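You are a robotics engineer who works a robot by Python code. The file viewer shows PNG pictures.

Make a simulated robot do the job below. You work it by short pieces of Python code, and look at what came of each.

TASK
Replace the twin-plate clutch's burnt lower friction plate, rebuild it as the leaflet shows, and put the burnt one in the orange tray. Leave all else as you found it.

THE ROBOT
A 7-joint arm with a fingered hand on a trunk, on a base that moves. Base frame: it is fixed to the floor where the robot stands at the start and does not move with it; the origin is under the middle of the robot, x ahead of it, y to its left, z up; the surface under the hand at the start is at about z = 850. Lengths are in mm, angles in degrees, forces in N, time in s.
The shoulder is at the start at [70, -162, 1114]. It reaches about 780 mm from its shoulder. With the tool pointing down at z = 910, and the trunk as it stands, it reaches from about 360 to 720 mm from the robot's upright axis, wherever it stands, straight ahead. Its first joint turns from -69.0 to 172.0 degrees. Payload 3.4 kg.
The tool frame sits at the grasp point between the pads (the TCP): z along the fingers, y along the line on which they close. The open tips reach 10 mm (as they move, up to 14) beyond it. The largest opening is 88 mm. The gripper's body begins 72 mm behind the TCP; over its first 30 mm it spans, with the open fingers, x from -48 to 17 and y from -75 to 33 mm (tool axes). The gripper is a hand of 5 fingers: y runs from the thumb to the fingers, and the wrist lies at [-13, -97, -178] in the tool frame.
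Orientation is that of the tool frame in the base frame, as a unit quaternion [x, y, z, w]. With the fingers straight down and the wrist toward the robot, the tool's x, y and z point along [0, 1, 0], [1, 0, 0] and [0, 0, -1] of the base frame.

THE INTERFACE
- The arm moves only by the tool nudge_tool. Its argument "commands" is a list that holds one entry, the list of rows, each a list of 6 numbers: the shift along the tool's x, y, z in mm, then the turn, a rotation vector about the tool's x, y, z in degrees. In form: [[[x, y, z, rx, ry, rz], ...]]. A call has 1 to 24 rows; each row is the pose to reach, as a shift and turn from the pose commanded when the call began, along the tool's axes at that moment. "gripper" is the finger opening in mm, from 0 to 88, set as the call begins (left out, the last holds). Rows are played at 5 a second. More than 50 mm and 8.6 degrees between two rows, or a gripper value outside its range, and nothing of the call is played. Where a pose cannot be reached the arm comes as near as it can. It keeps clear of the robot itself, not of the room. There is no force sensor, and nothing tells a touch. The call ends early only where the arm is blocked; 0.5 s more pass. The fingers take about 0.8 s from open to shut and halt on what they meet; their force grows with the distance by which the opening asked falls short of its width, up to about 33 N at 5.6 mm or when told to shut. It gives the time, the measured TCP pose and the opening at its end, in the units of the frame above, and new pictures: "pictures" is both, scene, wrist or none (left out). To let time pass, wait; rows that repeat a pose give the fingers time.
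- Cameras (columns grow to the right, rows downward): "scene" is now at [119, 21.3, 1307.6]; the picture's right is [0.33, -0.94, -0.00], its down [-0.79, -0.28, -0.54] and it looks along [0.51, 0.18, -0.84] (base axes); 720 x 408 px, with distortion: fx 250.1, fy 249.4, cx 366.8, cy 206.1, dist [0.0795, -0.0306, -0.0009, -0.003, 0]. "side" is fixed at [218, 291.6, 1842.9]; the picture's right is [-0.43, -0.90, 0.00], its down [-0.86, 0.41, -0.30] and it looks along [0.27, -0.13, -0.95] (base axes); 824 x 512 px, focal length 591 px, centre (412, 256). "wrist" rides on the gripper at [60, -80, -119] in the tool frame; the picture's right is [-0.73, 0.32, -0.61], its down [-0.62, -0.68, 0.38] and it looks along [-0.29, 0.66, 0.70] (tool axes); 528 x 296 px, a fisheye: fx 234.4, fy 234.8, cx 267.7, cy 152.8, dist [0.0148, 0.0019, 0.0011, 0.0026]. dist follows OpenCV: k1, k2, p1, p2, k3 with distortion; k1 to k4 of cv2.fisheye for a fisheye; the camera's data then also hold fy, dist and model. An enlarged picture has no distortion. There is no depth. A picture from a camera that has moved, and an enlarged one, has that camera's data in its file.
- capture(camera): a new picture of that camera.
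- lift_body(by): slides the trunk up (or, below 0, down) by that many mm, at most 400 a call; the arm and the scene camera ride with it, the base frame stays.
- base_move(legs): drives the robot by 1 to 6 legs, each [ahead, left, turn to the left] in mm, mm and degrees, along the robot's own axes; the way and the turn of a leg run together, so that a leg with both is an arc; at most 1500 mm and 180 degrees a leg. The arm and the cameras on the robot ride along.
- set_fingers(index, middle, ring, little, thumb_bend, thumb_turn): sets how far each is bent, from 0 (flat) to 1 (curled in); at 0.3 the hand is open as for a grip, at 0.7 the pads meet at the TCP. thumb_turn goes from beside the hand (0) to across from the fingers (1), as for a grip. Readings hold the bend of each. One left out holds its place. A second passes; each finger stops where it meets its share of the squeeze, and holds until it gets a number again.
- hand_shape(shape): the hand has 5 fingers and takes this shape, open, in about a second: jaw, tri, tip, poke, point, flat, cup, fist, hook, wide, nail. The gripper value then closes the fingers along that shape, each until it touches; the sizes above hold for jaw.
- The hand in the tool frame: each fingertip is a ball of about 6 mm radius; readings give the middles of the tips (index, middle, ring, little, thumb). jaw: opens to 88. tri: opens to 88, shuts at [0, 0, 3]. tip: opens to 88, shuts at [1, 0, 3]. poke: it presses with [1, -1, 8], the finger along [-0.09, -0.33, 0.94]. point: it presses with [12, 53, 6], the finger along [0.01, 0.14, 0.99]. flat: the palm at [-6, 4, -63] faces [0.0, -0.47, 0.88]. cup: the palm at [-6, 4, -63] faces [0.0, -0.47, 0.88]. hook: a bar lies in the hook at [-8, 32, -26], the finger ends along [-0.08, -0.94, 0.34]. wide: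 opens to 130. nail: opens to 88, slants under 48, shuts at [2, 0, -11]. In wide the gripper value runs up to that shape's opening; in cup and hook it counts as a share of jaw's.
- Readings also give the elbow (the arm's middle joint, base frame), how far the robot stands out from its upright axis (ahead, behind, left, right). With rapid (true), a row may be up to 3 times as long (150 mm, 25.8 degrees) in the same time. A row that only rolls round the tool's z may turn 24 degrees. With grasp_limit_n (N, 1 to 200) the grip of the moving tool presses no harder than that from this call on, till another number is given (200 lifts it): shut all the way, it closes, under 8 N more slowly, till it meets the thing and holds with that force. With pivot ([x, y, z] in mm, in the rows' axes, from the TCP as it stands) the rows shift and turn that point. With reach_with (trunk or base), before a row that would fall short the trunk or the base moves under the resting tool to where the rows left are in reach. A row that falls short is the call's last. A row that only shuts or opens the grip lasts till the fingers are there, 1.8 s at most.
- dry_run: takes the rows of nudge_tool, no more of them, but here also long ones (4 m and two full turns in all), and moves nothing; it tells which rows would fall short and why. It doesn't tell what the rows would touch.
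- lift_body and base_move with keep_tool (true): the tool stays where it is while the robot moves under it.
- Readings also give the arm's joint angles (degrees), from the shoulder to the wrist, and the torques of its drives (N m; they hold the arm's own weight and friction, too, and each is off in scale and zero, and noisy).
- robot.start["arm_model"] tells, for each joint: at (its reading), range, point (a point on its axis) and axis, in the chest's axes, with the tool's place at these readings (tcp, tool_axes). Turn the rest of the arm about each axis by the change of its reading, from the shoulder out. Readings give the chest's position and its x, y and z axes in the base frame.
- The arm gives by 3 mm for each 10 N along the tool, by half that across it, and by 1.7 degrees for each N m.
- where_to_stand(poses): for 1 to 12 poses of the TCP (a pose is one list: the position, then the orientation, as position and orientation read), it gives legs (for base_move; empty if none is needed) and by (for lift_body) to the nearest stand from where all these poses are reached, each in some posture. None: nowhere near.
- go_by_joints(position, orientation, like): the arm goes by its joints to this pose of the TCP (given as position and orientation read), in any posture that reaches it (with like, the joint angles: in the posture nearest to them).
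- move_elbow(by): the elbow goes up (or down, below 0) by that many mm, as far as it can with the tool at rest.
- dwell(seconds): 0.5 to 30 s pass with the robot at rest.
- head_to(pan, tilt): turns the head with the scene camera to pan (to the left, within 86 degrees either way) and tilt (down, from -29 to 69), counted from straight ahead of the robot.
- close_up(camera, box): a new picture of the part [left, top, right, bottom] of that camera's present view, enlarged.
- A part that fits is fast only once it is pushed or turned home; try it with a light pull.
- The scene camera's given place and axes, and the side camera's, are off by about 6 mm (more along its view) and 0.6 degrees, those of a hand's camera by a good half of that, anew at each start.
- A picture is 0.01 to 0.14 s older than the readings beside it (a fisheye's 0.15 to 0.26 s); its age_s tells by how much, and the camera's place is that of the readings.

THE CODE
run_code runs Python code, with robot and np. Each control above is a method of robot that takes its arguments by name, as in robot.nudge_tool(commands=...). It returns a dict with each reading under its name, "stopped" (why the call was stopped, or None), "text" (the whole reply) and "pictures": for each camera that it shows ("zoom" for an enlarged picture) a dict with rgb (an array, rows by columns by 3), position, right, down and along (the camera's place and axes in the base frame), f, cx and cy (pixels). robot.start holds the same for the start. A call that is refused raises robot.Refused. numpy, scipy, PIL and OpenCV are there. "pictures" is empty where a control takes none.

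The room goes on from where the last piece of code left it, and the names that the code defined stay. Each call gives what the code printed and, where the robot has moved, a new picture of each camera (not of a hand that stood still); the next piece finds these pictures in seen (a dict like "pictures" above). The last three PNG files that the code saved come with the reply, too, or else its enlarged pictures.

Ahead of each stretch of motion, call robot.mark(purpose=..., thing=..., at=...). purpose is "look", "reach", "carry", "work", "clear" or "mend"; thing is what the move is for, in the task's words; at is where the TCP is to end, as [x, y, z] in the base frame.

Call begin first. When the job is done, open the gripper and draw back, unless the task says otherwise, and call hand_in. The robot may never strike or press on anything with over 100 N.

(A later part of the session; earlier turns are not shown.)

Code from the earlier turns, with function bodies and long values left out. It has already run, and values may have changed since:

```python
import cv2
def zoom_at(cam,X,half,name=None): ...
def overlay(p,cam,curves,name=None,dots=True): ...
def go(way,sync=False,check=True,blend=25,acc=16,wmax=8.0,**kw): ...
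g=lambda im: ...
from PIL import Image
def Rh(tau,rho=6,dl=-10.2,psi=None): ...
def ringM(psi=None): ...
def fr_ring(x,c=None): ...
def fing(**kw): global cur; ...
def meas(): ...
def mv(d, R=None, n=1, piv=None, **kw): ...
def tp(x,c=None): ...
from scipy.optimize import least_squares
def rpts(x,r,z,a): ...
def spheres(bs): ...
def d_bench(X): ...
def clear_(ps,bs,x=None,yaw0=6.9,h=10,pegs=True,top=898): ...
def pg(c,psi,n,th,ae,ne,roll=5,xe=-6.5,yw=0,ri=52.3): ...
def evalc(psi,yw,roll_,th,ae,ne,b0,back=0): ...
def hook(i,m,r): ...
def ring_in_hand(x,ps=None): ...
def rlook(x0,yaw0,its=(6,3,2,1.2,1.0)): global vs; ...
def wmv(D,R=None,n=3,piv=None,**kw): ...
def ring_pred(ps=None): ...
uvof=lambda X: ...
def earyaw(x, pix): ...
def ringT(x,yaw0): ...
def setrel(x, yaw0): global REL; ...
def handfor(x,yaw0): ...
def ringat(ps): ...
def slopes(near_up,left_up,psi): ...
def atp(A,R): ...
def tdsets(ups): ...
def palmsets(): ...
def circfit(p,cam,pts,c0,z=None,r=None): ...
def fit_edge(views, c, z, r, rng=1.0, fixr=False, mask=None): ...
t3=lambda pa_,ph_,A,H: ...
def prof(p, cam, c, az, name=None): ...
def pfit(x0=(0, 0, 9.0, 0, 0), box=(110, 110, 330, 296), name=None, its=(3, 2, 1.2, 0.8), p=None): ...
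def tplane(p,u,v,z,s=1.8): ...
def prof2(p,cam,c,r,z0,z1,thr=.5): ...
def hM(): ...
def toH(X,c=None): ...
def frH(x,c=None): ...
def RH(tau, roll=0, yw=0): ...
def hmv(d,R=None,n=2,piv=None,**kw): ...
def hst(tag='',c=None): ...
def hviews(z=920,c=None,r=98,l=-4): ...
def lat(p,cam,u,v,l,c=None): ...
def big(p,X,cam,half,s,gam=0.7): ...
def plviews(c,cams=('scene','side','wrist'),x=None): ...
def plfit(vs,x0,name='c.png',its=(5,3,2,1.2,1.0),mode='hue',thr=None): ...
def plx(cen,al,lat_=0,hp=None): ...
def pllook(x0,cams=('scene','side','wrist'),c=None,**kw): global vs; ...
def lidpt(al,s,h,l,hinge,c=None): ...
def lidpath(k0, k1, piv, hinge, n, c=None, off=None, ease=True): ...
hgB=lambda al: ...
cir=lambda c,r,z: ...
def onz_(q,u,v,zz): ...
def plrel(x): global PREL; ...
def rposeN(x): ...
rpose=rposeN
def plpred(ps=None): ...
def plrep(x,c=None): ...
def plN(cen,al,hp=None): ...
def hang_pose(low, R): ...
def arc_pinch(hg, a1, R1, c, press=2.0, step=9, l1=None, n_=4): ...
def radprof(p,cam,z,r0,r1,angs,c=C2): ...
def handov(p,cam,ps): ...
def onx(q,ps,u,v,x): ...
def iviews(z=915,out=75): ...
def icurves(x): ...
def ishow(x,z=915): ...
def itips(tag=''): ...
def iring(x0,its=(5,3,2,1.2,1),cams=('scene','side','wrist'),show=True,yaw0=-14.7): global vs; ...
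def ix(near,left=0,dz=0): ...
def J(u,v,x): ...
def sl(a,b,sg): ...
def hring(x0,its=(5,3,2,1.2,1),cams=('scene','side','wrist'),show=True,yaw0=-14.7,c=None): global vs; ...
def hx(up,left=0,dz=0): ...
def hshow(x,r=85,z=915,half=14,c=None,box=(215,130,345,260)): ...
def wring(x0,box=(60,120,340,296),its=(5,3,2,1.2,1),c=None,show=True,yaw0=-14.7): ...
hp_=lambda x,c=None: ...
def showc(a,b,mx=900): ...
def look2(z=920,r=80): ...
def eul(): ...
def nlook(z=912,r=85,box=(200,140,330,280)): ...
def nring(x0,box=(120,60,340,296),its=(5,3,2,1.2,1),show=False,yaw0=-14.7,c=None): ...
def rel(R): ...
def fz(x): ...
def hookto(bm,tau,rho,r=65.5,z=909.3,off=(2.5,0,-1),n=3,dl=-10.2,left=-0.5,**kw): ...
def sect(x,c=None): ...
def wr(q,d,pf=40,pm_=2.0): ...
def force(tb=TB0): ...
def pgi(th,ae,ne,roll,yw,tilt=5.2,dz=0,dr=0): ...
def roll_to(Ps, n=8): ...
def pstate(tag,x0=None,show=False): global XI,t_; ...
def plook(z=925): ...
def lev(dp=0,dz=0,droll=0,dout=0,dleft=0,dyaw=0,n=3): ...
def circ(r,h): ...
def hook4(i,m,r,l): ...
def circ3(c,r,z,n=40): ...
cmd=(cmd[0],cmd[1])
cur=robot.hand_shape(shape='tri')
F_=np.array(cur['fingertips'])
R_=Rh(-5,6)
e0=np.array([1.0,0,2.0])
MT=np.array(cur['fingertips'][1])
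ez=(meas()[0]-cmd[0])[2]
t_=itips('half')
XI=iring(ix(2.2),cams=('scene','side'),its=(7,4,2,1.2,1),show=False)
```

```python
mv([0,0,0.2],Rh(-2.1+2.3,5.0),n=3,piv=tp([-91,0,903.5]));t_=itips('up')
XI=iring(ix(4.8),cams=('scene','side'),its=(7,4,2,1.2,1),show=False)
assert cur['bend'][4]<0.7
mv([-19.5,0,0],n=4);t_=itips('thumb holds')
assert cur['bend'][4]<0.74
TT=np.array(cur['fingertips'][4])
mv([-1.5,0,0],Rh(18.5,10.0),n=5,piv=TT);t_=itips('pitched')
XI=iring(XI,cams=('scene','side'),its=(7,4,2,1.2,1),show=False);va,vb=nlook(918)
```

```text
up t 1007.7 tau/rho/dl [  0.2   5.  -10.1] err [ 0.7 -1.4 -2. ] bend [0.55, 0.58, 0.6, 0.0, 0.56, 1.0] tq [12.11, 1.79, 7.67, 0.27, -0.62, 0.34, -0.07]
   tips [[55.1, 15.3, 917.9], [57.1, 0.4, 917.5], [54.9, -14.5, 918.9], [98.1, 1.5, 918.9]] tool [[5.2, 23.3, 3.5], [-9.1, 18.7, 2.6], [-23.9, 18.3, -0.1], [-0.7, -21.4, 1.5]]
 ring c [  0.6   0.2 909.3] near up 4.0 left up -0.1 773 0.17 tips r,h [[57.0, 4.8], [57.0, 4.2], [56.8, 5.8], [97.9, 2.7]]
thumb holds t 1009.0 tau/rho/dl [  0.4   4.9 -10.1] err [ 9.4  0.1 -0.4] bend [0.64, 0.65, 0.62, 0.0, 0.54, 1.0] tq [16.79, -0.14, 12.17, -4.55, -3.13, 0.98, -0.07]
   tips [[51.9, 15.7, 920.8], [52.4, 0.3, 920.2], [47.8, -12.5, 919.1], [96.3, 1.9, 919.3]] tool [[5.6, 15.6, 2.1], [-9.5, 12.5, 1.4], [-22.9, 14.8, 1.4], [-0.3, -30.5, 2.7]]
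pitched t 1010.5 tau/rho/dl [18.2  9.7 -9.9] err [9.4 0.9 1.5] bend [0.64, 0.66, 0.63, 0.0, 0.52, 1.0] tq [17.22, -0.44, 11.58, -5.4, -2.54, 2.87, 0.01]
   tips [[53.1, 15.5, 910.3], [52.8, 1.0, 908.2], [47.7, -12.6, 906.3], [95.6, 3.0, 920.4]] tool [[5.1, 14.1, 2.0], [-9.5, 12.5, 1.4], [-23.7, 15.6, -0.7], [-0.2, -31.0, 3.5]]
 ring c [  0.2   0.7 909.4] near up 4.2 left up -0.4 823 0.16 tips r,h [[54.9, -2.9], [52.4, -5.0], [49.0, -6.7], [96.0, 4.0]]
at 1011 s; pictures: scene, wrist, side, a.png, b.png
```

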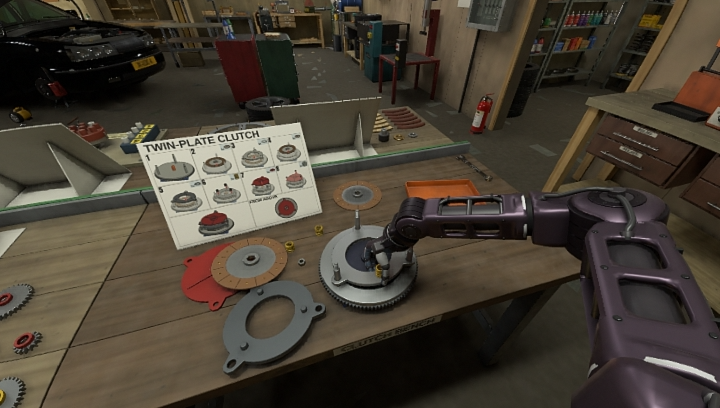

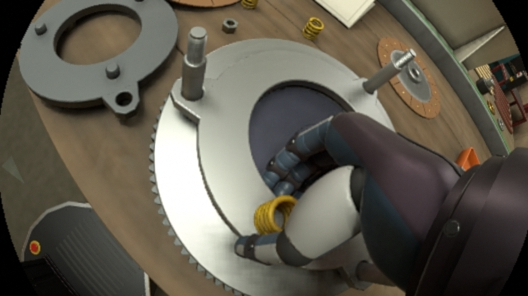

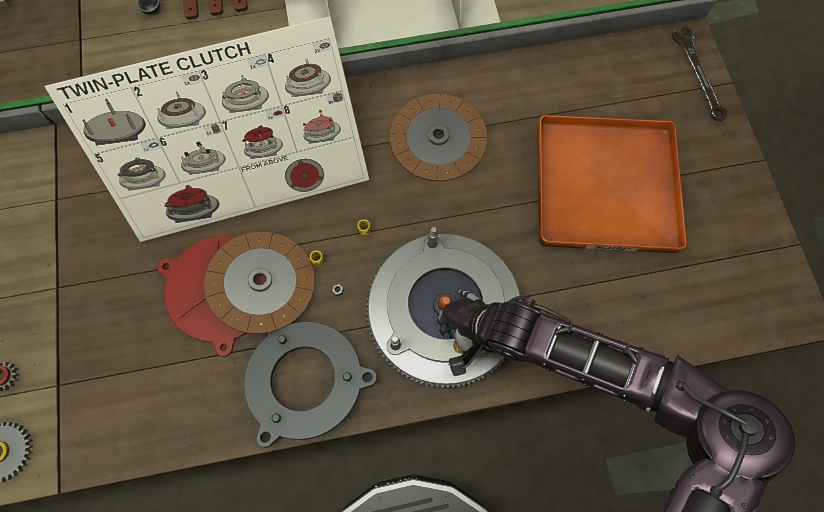

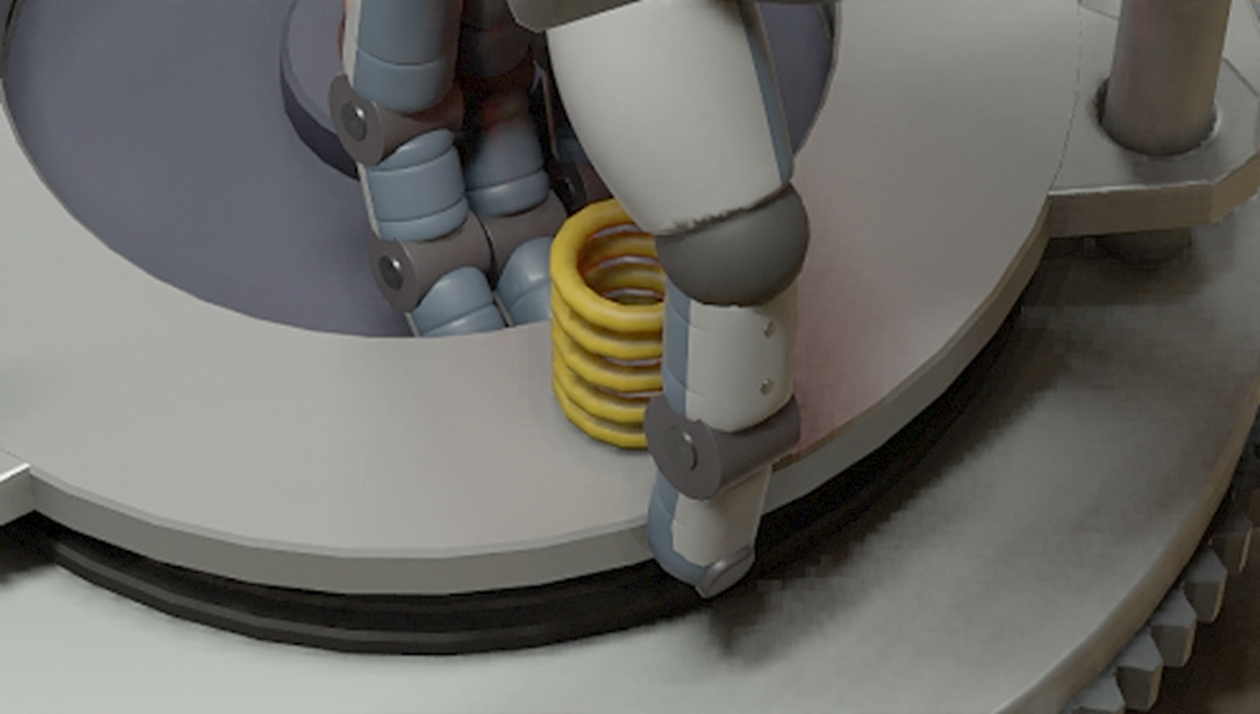

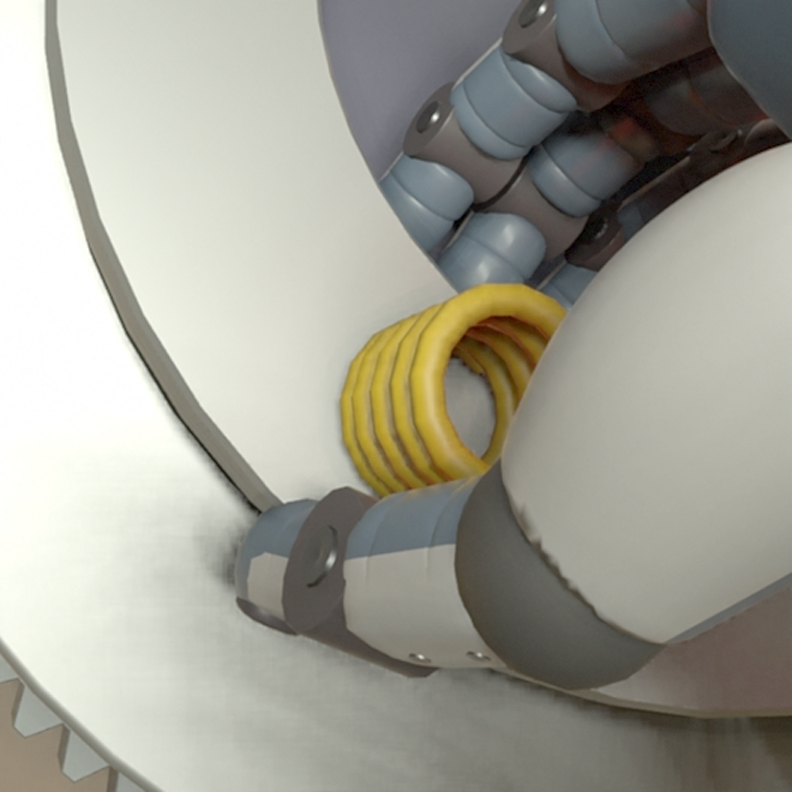

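```python
mv([0,0,2.2],n=2)
fing(index=0.67,middle=0.705,ring=0.70,thumb_turn=1.0);t_=itips('curl')
F_=np.array(cur['fingertips']);TT=F_[4].copy()
def fz(x): return t_[4,2]+((F_[:3]-TT)@Rh(*x).T)[:,2]
x_=least_squares(lambda x:np.r_[fz(x)-907.0,0.08*(x[1]-8)],[20,8]).x;print(x_,fz(x_))
x_[0]=min(x_[0],23.5)
mv([2,0,0],Rh(*x_),n=2,piv=TT);t_=itips('level')
XI=iring(XI,cams=('scene','side'),its=(5,3,2,1.2,1),show=False);va,vb=nlook(918)
```

```text
1012.1 bend [0.64, 0.69, 0.66, 0.0, 0.49, 1.0] tips [[5.1, 11.7, 3.8], [-11.3, 5.0, 3.0], [-24.4, 9.9, 0.7], [0.6, -33.8, 3.0]] None
curl t 1012.1 tau/rho/dl [18.1  9.9 -9.8] err [ 7.9  1.5 -0.4] bend [0.64, 0.69, 0.66, 0.0, 0.49, 1.0] tq [17.45, 0.01, 11.7, -4.26, -1.94, 2.18, -0.08]
   tips [[54.4, 16.0, 909.6], [58.7, -1.2, 908.7], [51.9, -13.5, 906.7], [96.7, 3.8, 922.1]] tool [[5.1, 11.7, 3.8], [-11.3, 5.0, 3.0], [-24.4, 9.9, 0.7], [0.6, -33.8, 3.0]]
[20.38  4.04] [906.82 907.71 906.57]
level t 1012.8 tau/rho/dl [20.4  4.2 -9.9] err [ 7.9  0.9 -0.6] bend [0.64, 0.69, 0.66, 0.0, 0.51, 1.0] tq [18.1, -0.03, 10.14, -4.56, -2.33, 1.74, -0.11]
   tips [[57.3, 15.5, 906.8], [61.0, -1.8, 907.7], [53.9, -14.0, 906.6], [98.6, 3.2, 922.1]] tool [[5.1, 11.7, 3.8], [-11.3, 5.0, 3.0], [-24.4, 9.9, 0.7], [0.6, -33.8, 3.0]]
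 ring c [  0.2   0.7 909.4] near up 4.2 left up -0.6 844 0.15 tips r,h [[58.7, -6.6], [60.6, -6.2], [55.3, -6.9], [99.1, 5.5]]
at 1013 s; pictures: scene, wrist, side, a.png, b.png
```

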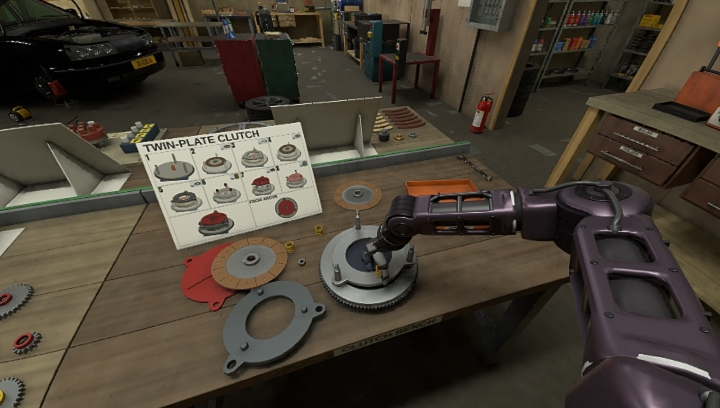

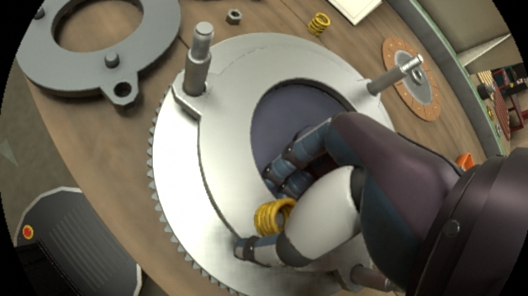

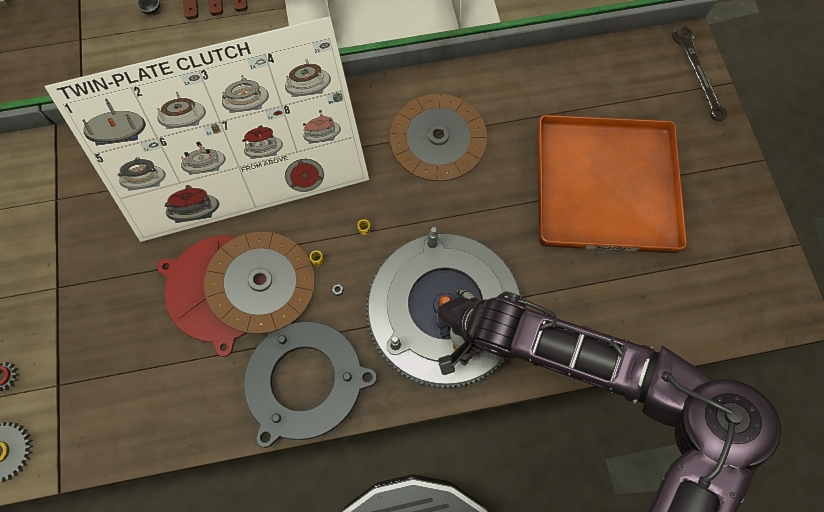

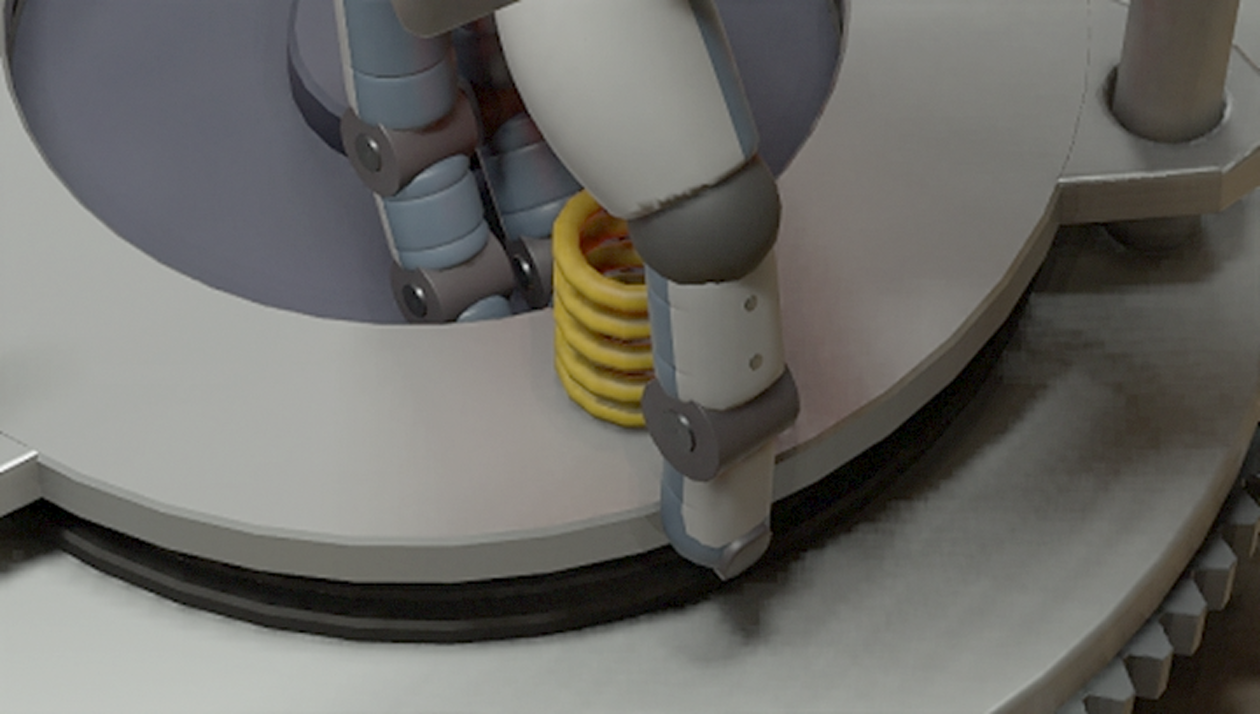

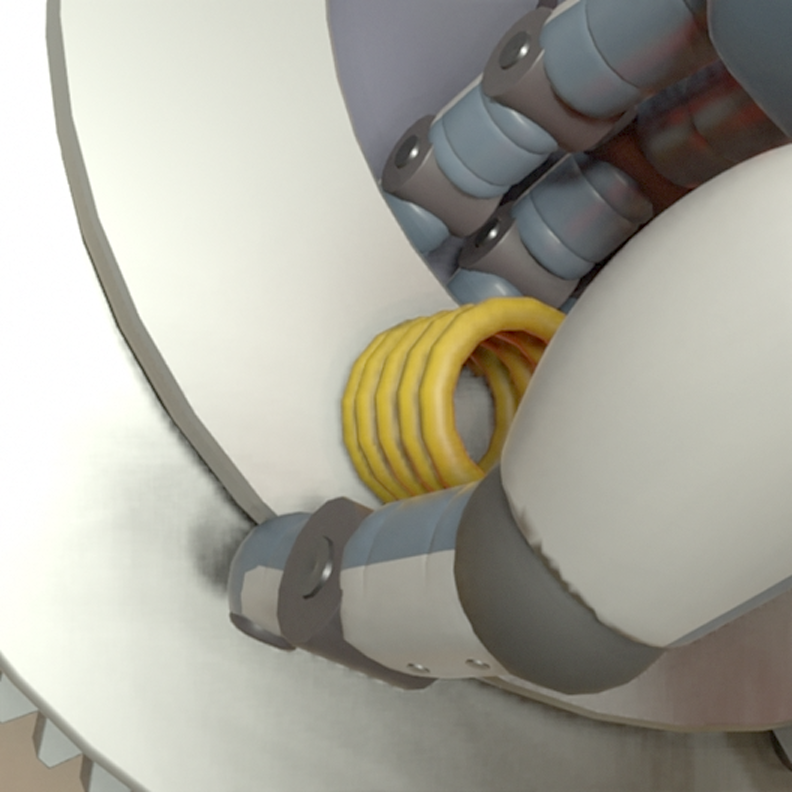

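```python
mv([19,0,-3],n=4);t_=itips('anchored')
XI=iring(XI,cams=('scene','side'),its=(5,3,2,1.2,1),show=False)
mv([4,0,0],n=2);t_=itips('pull')
XI=iring(XI,cams=('scene','side'),its=(5,3,2,1.2,1),show=False);va,vb=nlook(918)
```

```text
anchored t 1013.9 tau/rho/dl [19.5  4.5 -9.8] err [-3.5 -0.1  4.4] bend [0.59, 0.65, 0.64, 0.0, 0.55, 1.0] tq [7.48, -0.87, 3.18, 0.85, 0.53, -0.62, -0.28]
   tips [[59.9, 15.7, 906.4], [63.9, 1.9, 907.6], [59.0, -15.2, 906.1], [98.1, 2.4, 921.7]] tool [[5.3, 17.3, 4.6], [-7.6, 10.8, 3.7], [-25.2, 13.0, 2.2], [-0.6, -25.5, 1.9]]
 ring c [  0.3   0.8 910.3] near up 4.6 left up -0.1 846 0.16 tips r,h [[61.0, -8.6], [63.2, -7.7], [60.3, -8.9], [98.5, 3.6]]
pull t 1014.5 tau/rho/dl [ 19.8   4.4 -10. ] err [-6.3  0.2  4.3] bend [0.59, 0.65, 0.64, 0.0, 0.55, 1.0] tq [6.69, 0.57, 1.77, 1.97, 1.05, -1.18, -0.38]
   tips [[61.0, 14.8, 906.7], [64.5, 2.0, 908.0], [60.1, -14.8, 906.0], [98.5, 1.8, 921.5]] tool [[4.1, 17.1, 4.1], [-7.8, 11.2, 3.1], [-25.2, 13.0, 2.2], [-1.6, -24.8, 1.9]]
 ring c [  0.6   0.8 910.5] near up 4.8 left up 0.1 850 0.18 tips r,h [[61.4, -8.8], [63.4, -7.8], [60.9, -9.4], [98.4, 2.8]]
at 1015 s; pictures: scene, wrist, side, a.png, b.png
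```

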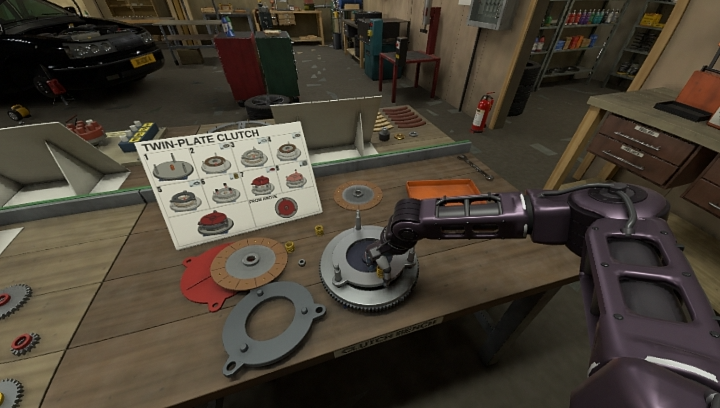

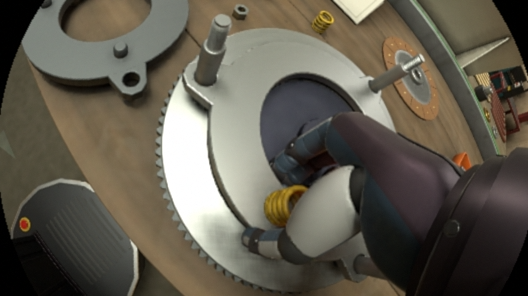

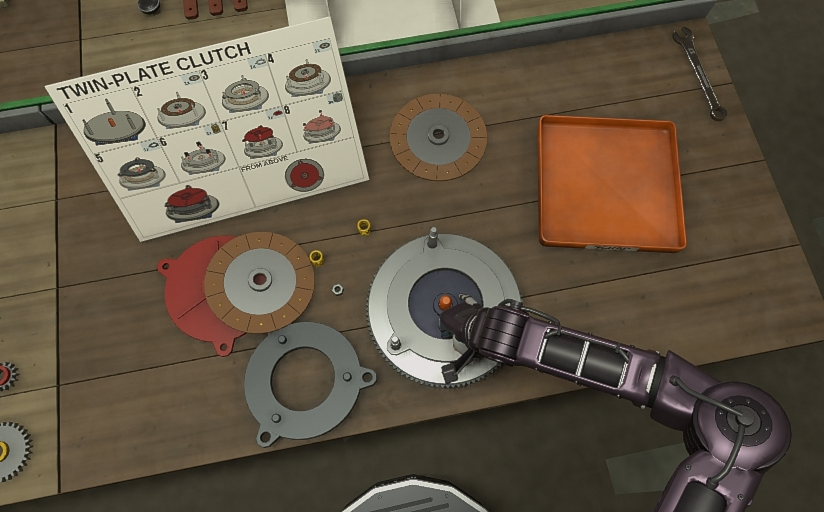

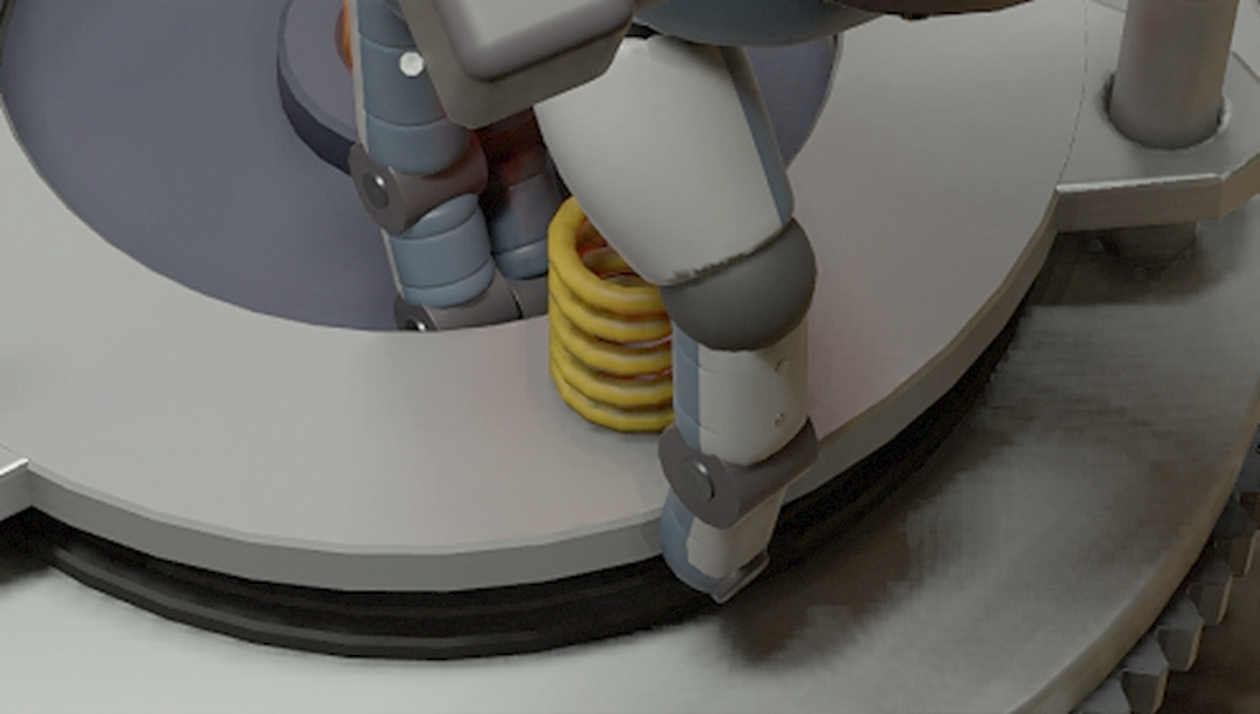

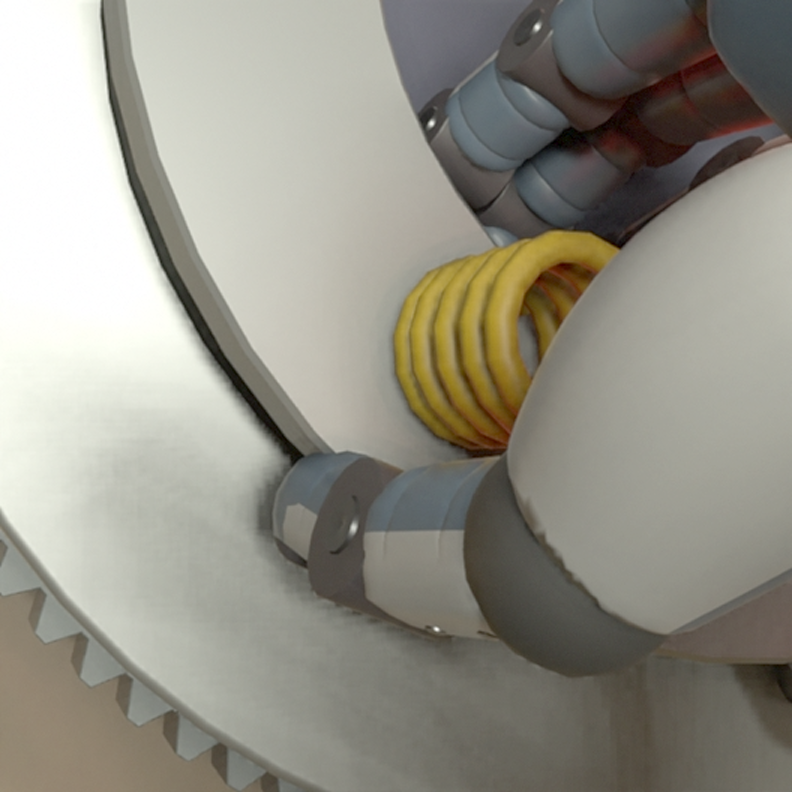

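```python
def sprc(x,r,l,h,R_=11):
    cc,R=rpose(x);M_=R@ringM();a=np.linspace(0,2*np.pi,48)
    return cc+np.stack([r+R_*np.cos(a),l+R_*np.sin(a),np.full(48,h)],1)@M_.T
def sprlook(r,l,x=None,cams=('scene','wrist','side')):
    x=XI if x is None else x;cc,R=rpose(x);X=cc+R@ringM()@[r,l,20]
    for cam,half,nm in zip(('scene','wrist','side'),(13,42,22),('a.png','b.png','c.png')):
        if cam not in cams: continue
        p=zoom_at(cam,X,half);p['rgb']=g(p['rgb']);a=np.linspace(0,2*np.pi,400)
        im=overlay(p,cam,[sprc(x,r,l,8),sprc(x,r,l,33),rpts(x,95,8,a),rpts(x,60,8,a)]);Image.fromarray(cv2.resize(im,None,fx=1.5,fy=1.5,interpolation=cv2.INTER_CUBIC)).save(nm)
sprlook(77,1,cams=('scene','wrist'))
```

```text
at 1015 s; pictures: a.png, b.png
```

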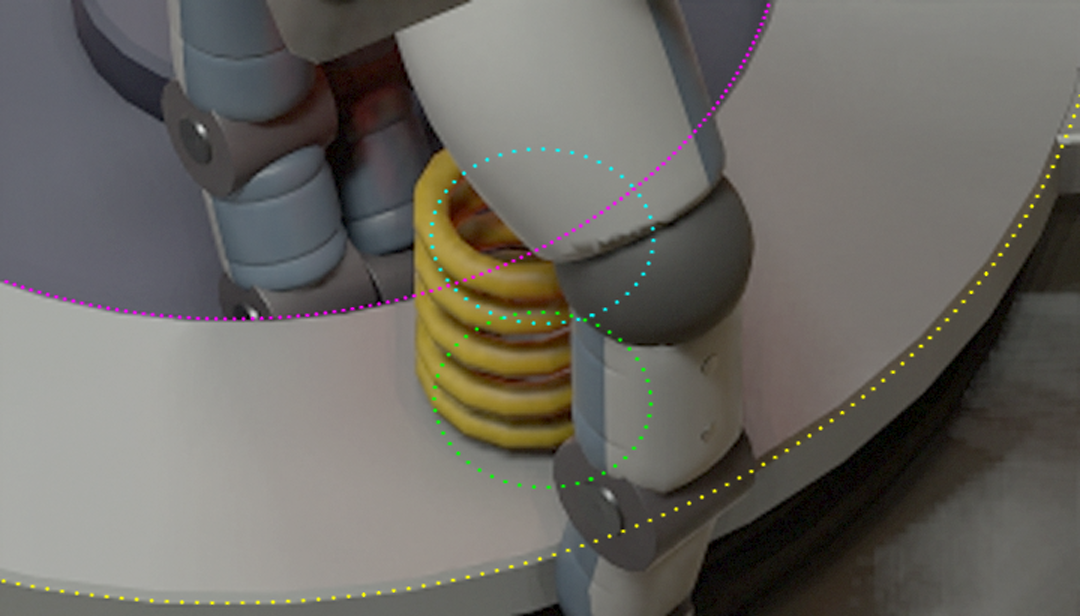

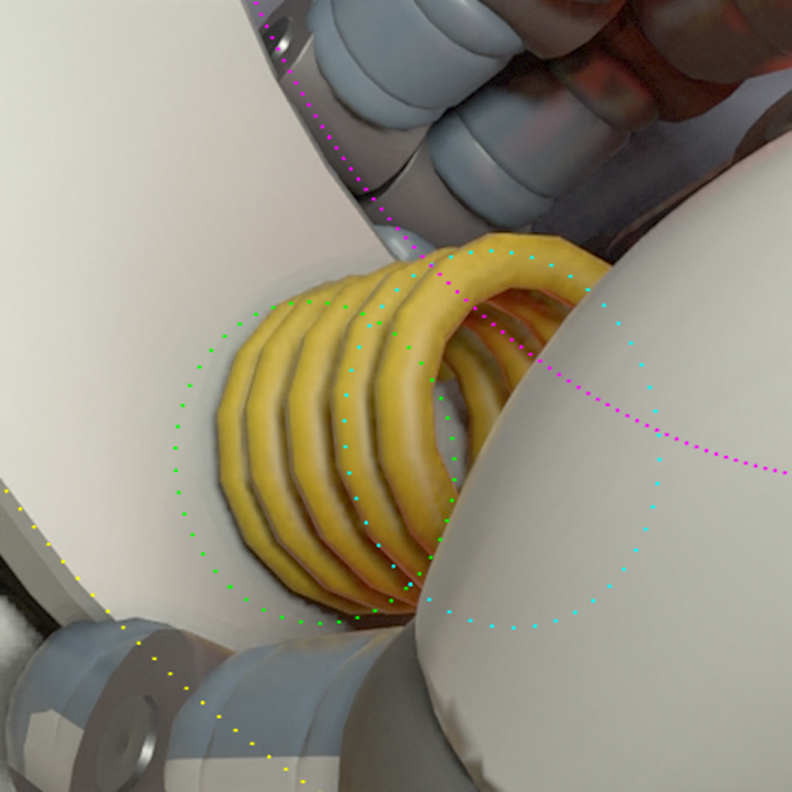

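```python
fing(thumb_bend=0.0,thumb_turn=1.0)
t_=itips('thumb open')
XI=iring(XI,cams=('scene','side'),its=(7,5,3,2,1.2,1),show=False)
sprlook(74,0.5,cams=('scene','wrist'))
```

```text
1015.8 bend [0.58, 0.63, 0.62, 0.0, 0.03, 0.96] tips [[4.2, 18.0, 4.2], [-7.6, 12.8, 3.8], [-25.5, 12.4, 1.4], [1.3, -64.5, -4.9]] None
thumb open t 1015.8 tau/rho/dl [ 19.9   4.2 -10.2] err [-5.4 -0.4  4.9] bend [0.58, 0.63, 0.62, 0.0, 0.03, 0.96] tq [6.62, -0.21, 2.25, 1.71, 0.99, -1.09, -0.11]
   tips [[61.1, 14.5, 906.9], [64.2, 2.0, 907.4], [61.2, -15.8, 907.5], [134.3, -3.6, 941.6]] tool [[4.2, 18.0, 4.2], [-7.6, 12.8, 3.8], [-25.5, 12.4, 1.4], [1.3, -64.5, -4.9]]
 ring c [  0.5   0.9 910. ] near up 4.5 left up 1.1 840 0.18 tips r,h [[61.7, -8.1], [63.3, -7.6], [62.6, -6.9], [136.0, 21.2]]
at 1016 s; pictures: scene, wrist, side, a.png, b.png
```

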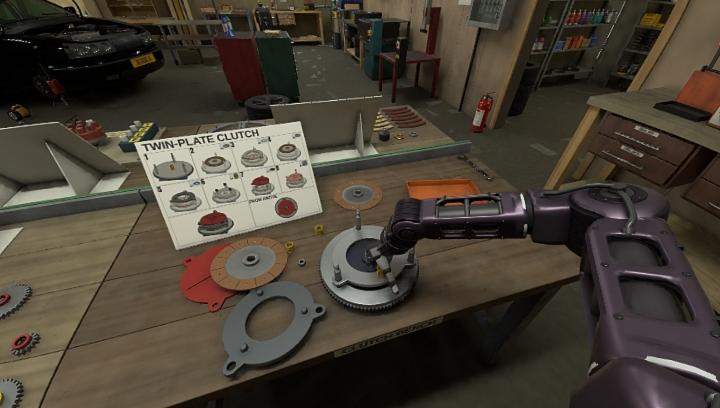

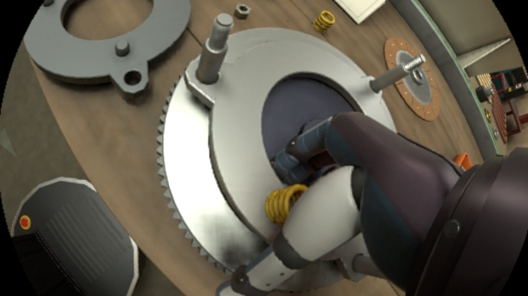

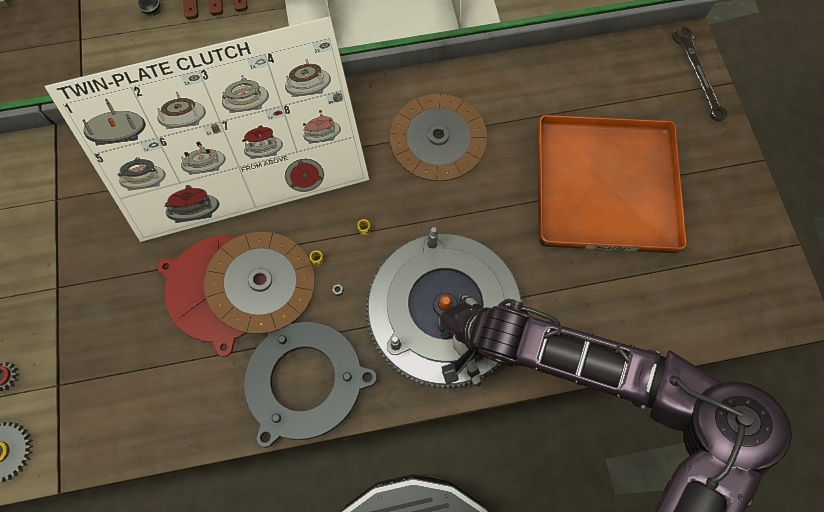

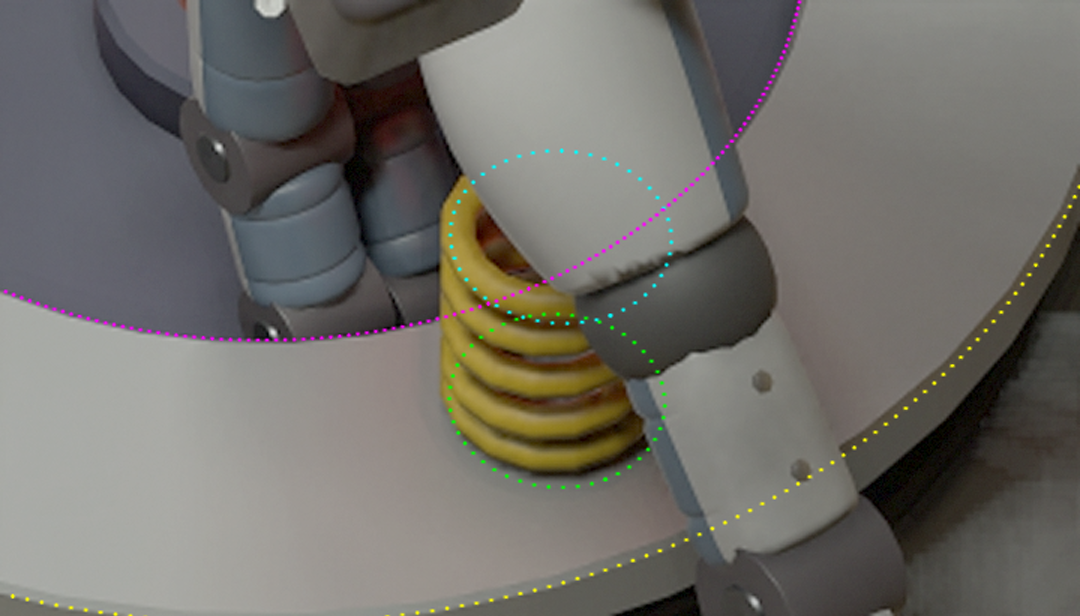

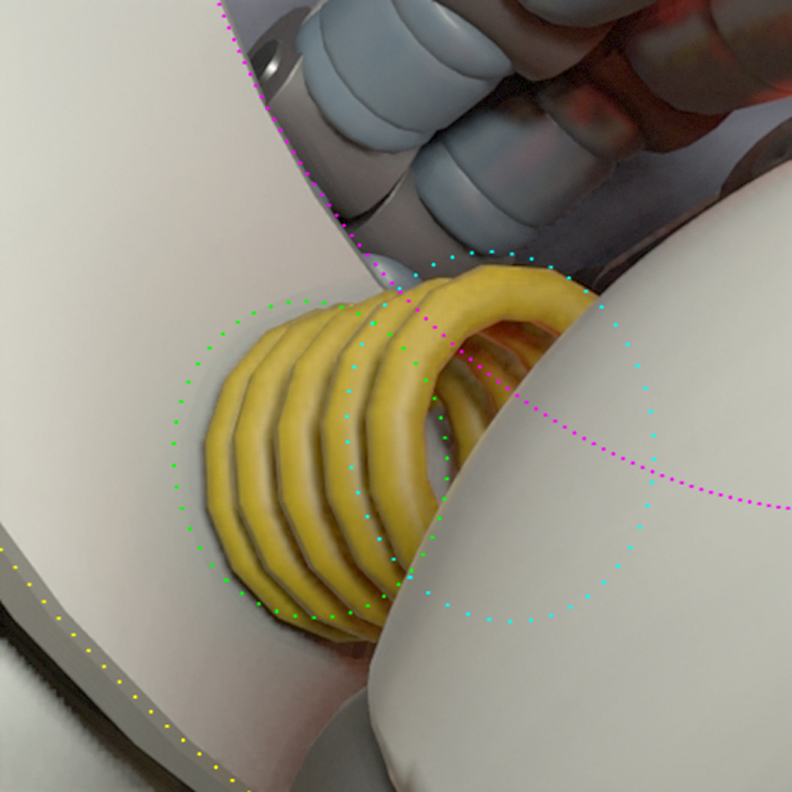

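```python
robot.mark(purpose='work',thing='intermediate ring: hook the fingers under its inner edge',at=[float(x) for x in fr_ring([58,0,897])])
fing(index=0.715,middle=0.735,ring=0.735,thumb_turn=1.0);t_=itips('curl1')
hookto(.735,19,8.0,z=910.5);t_=itips('follow1')
assert t_[1,0]>60
fing(index=0.76,middle=0.77,ring=0.765,thumb_turn=1.0);t_=itips('curl2')
hookto(.77,11,9.0,r=67,z=911.5,off=(1.5,0,0));t_=itips('follow2')
XI=iring(XI,cams=('scene','side'),its=(7,5,3,2,1.2,1),show=False);sprlook(74,0.5,cams=('scene','wrist'))
```

```text
1017.2 bend [0.6, 0.68, 0.66, 0.0, 0.04, 0.95] tips [[4.5, 17.5, 3.2], [-9.4, 8.5, 2.8], [-24.0, 10.2, 0.7], [1.3, -64.5, -4.9]] None
curl1 t 1017.2 tau/rho/dl [ 19.9   4.4 -10.3] err [-6.   0.2  3.7] bend [0.6, 0.68, 0.66, 0.0, 0.04, 0.95] tq [7.35, -0.01, 2.79, 2.19, 1.19, -1.12, -0.08]
   tips [[60.7, 15.3, 906.8], [67.0, 0.1, 908.2], [62.6, -14.1, 907.7], [133.7, -3.0, 940.4]] tool [[4.5, 17.5, 3.2], [-9.4, 8.5, 2.8], [-24.0, 10.2, 0.7], [1.3, -64.5, -4.9]]
follow1 t 1018.3 tau/rho/dl [ 18.9   8.1 -10.1] err [-1.2 -0.5  1.6] bend [0.68, 0.71, 0.71, 0.0, 0.04, 0.95] tq [8.46, 0.12, 4.21, -0.22, 0.12, -0.28, -0.12]
   tips [[61.5, 14.4, 905.9], [64.3, -0.3, 906.4], [63.1, -13.7, 905.8], [129.4, -3.1, 934.2]] tool [[4.9, 10.7, 2.3], [-9.0, 5.4, 0.7], [-22.3, 4.4, -1.0], [1.3, -64.5, -4.9]]
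1019.7 bend [0.7, 0.73, 0.73, 0.0, 0.0, 0.99] tips [[5.2, 7.9, 1.1], [-7.7, 0.9, -0.6], [-21.4, 0.2, -4.0], [1.3, -64.5, -4.9]] None
curl2 t 1019.7 tau/rho/dl [ 18.9   8.2 -10.1] err [-3.5 -0.4  1.3] bend [0.7, 0.73, 0.73, 0.0, 0.0, 0.99] tq [9.28, 0.74, 4.04, 1.12, 0.5, -0.78, -0.1]
   tips [[61.4, 14.1, 907.7], [65.9, 0.1, 908.9], [63.8, -13.9, 909.7], [127.0, -3.1, 934.0]] tool [[5.2, 7.9, 1.1], [-7.7, 0.9, -0.6], [-21.4, 0.2, -4.0], [1.3, -64.5, -4.9]]
follow2 t 1021.1 tau/rho/dl [ 11.    9.1 -10.2] err [-2.5 -0.7  2.4] bend [0.72, 0.74, 0.74, 0.0, 0.0, 0.99] tq [7.58, 1.77, 3.9, 0.15, 0.03, -0.59, -0.11]
   tips [[61.3, 13.9, 906.7], [64.2, 0.5, 908.6], [63.5, -15.1, 909.1], [126.8, -2.2, 922.0]] tool [[4.6, 4.4, 0.1], [-7.6, -1.1, -3.3], [-22.8, -3.2, -6.4], [1.3, -64.5, -4.9]]
 ring c [  0.6   0.7 910.7] near up 4.9 left up -0.3 844 0.19 tips r,h [[61.5, -9.0], [63.2, -7.5], [64.5, -7.0], [126.7, 0.5]]
at 1021 s; pictures: scene, wrist, side, a.png, b.png
```

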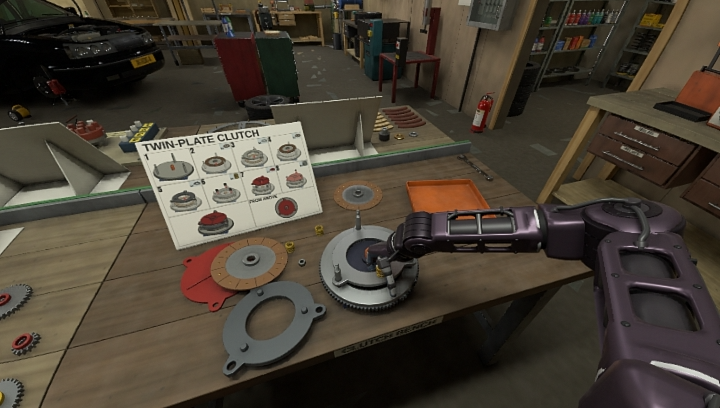

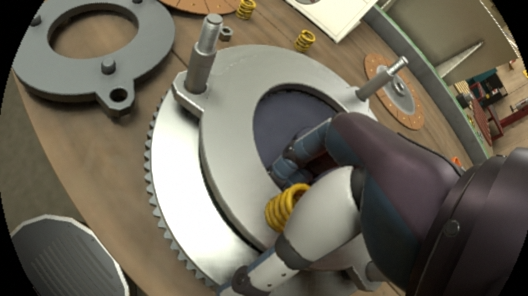

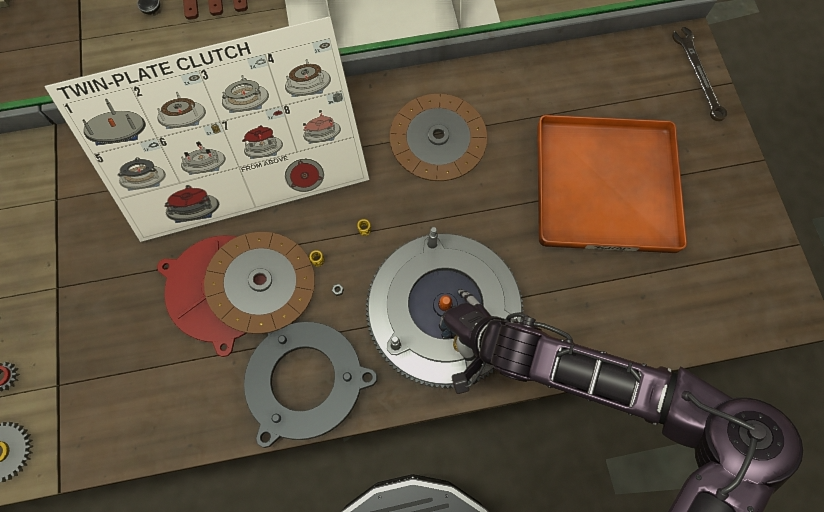

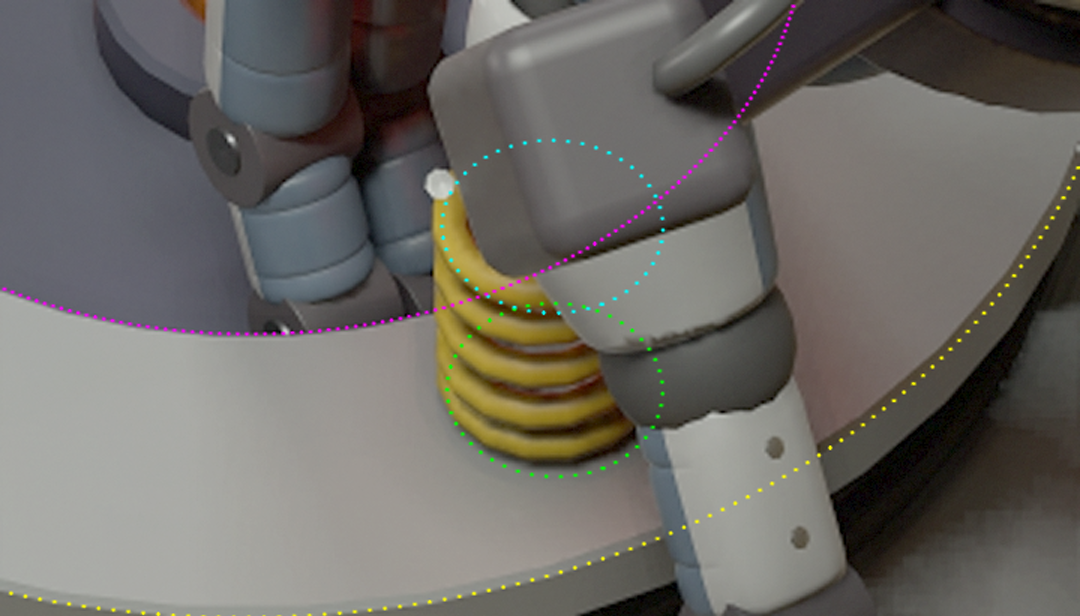

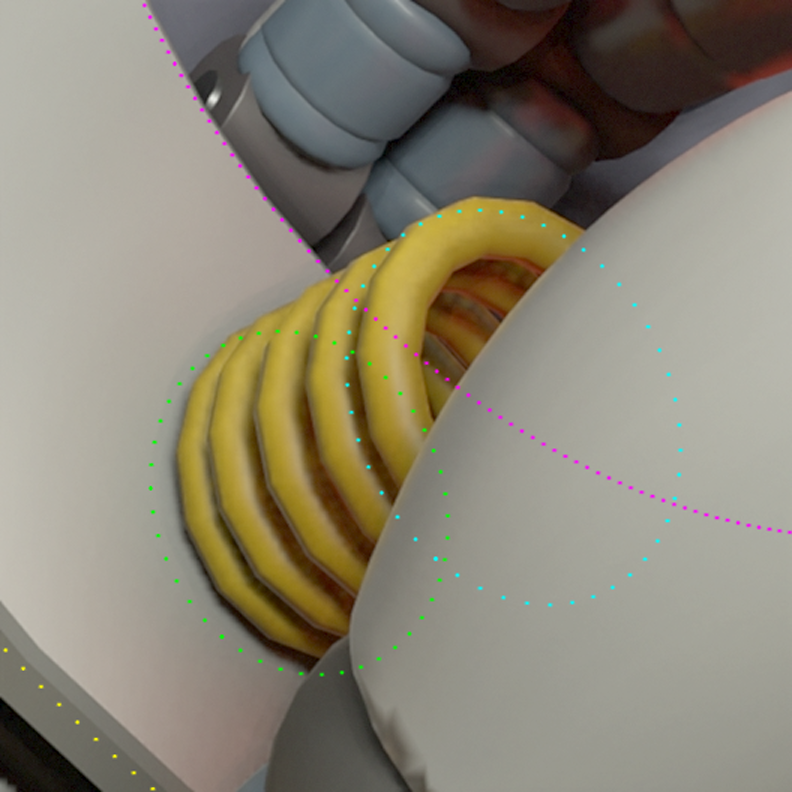

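```python
mv([0,0,0.8],n=1,grasp_limit_n=200)
fing(index=0.805,middle=0.805,ring=0.795,thumb_turn=1.0);t_=itips('curl3')
hookto(.79,5,8.5,r=67.5,z=912.5,off=(1,0,0),n=3,dl=-9);t_=itips('follow3')
assert min(t_[:3,0])>61
fing(thumb_bend=0.0,thumb_turn=0.0);t_=itips('aside')
XI=iring(XI,cams=('scene','side'),its=(7,5,3,2,1.2,1),show=False);sprlook(74,0.5,cams=('scene','wrist'))
```

```text
1023.2 bend [0.78, 0.8, 0.8, 0.0, 0.0, 0.99] tips [[4.2, -5.4, -7.8], [-9.7, -6.4, -15.1], [-21.7, -10.2, -16.8], [1.3, -64.5, -4.9]] None
curl3 t 1023.2 tau/rho/dl [11.4  9.1 -9.9] err [-1.5 -1.5 -5.6] bend [0.78, 0.8, 0.8, 0.0, 0.0, 0.99] tq [12.92, 1.28, 8.19, 2.0, 0.08, 0.32, -0.07]
   tips [[70.1, 9.7, 908.7], [67.7, -5.1, 913.4], [69.4, -17.7, 913.4], [127.7, -2.7, 915.3]] tool [[4.2, -5.4, -7.8], [-9.7, -6.4, -15.1], [-21.7, -10.2, -16.8], [1.3, -64.5, -4.9]]
follow3 t 1024.4 tau/rho/dl [ 5.6  8.5 -8.8] err [-1.8 -2.5 -3. ] bend [0.78, 0.79, 0.8, 0.0, 0.12, 0.95] tq [10.84, 0.45, 6.84, 2.49, 0.24, 0.51, -0.05]
   tips [[68.2, 8.9, 908.3], [64.3, -3.2, 911.6], [68.5, -18.1, 912.5], [123.5, -0.7, 907.8]] tool [[4.0, -5.5, -8.7], [-7.9, -3.7, -14.2], [-21.7, -10.2, -16.8], [2.2, -61.4, -4.3]]
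1025.7 bend [0.78, 0.8, 0.81, 0.0, 0.0, 0.41] tips [[3.8, -6.7, -8.9], [-8.1, -7.9, -13.0], [-22.3, -9.8, -18.0], [68.8, -58.2, -34.6]] None
aside t 1025.7 tau/rho/dl [ 5.6  8.5 -8.8] err [-1.8 -2.4 -3.2] bend [0.78, 0.8, 0.81, 0.0, 0.0, 0.41] tq [11.31, 0.55, 7.0, 2.6, 0.24, 0.59, -0.1]
   tips [[69.3, 8.6, 908.3], [68.5, -3.8, 910.5], [67.9, -18.7, 913.3], [126.6, 60.5, 947.8]] tool [[3.8, -6.7, -8.9], [-8.1, -7.9, -13.0], [-22.3, -9.8, -18.0], [68.8, -58.2, -34.6]]
 ring c [  0.5   0.8 912.5] near up 6.0 left up -0.4 834 0.19 tips r,h [[68.5, -11.3], [67.5, -9.1], [69.9, -6.4], [142.2, 22.3]]
at 1026 s; pictures: scene, wrist, side, a.png, b.png
```

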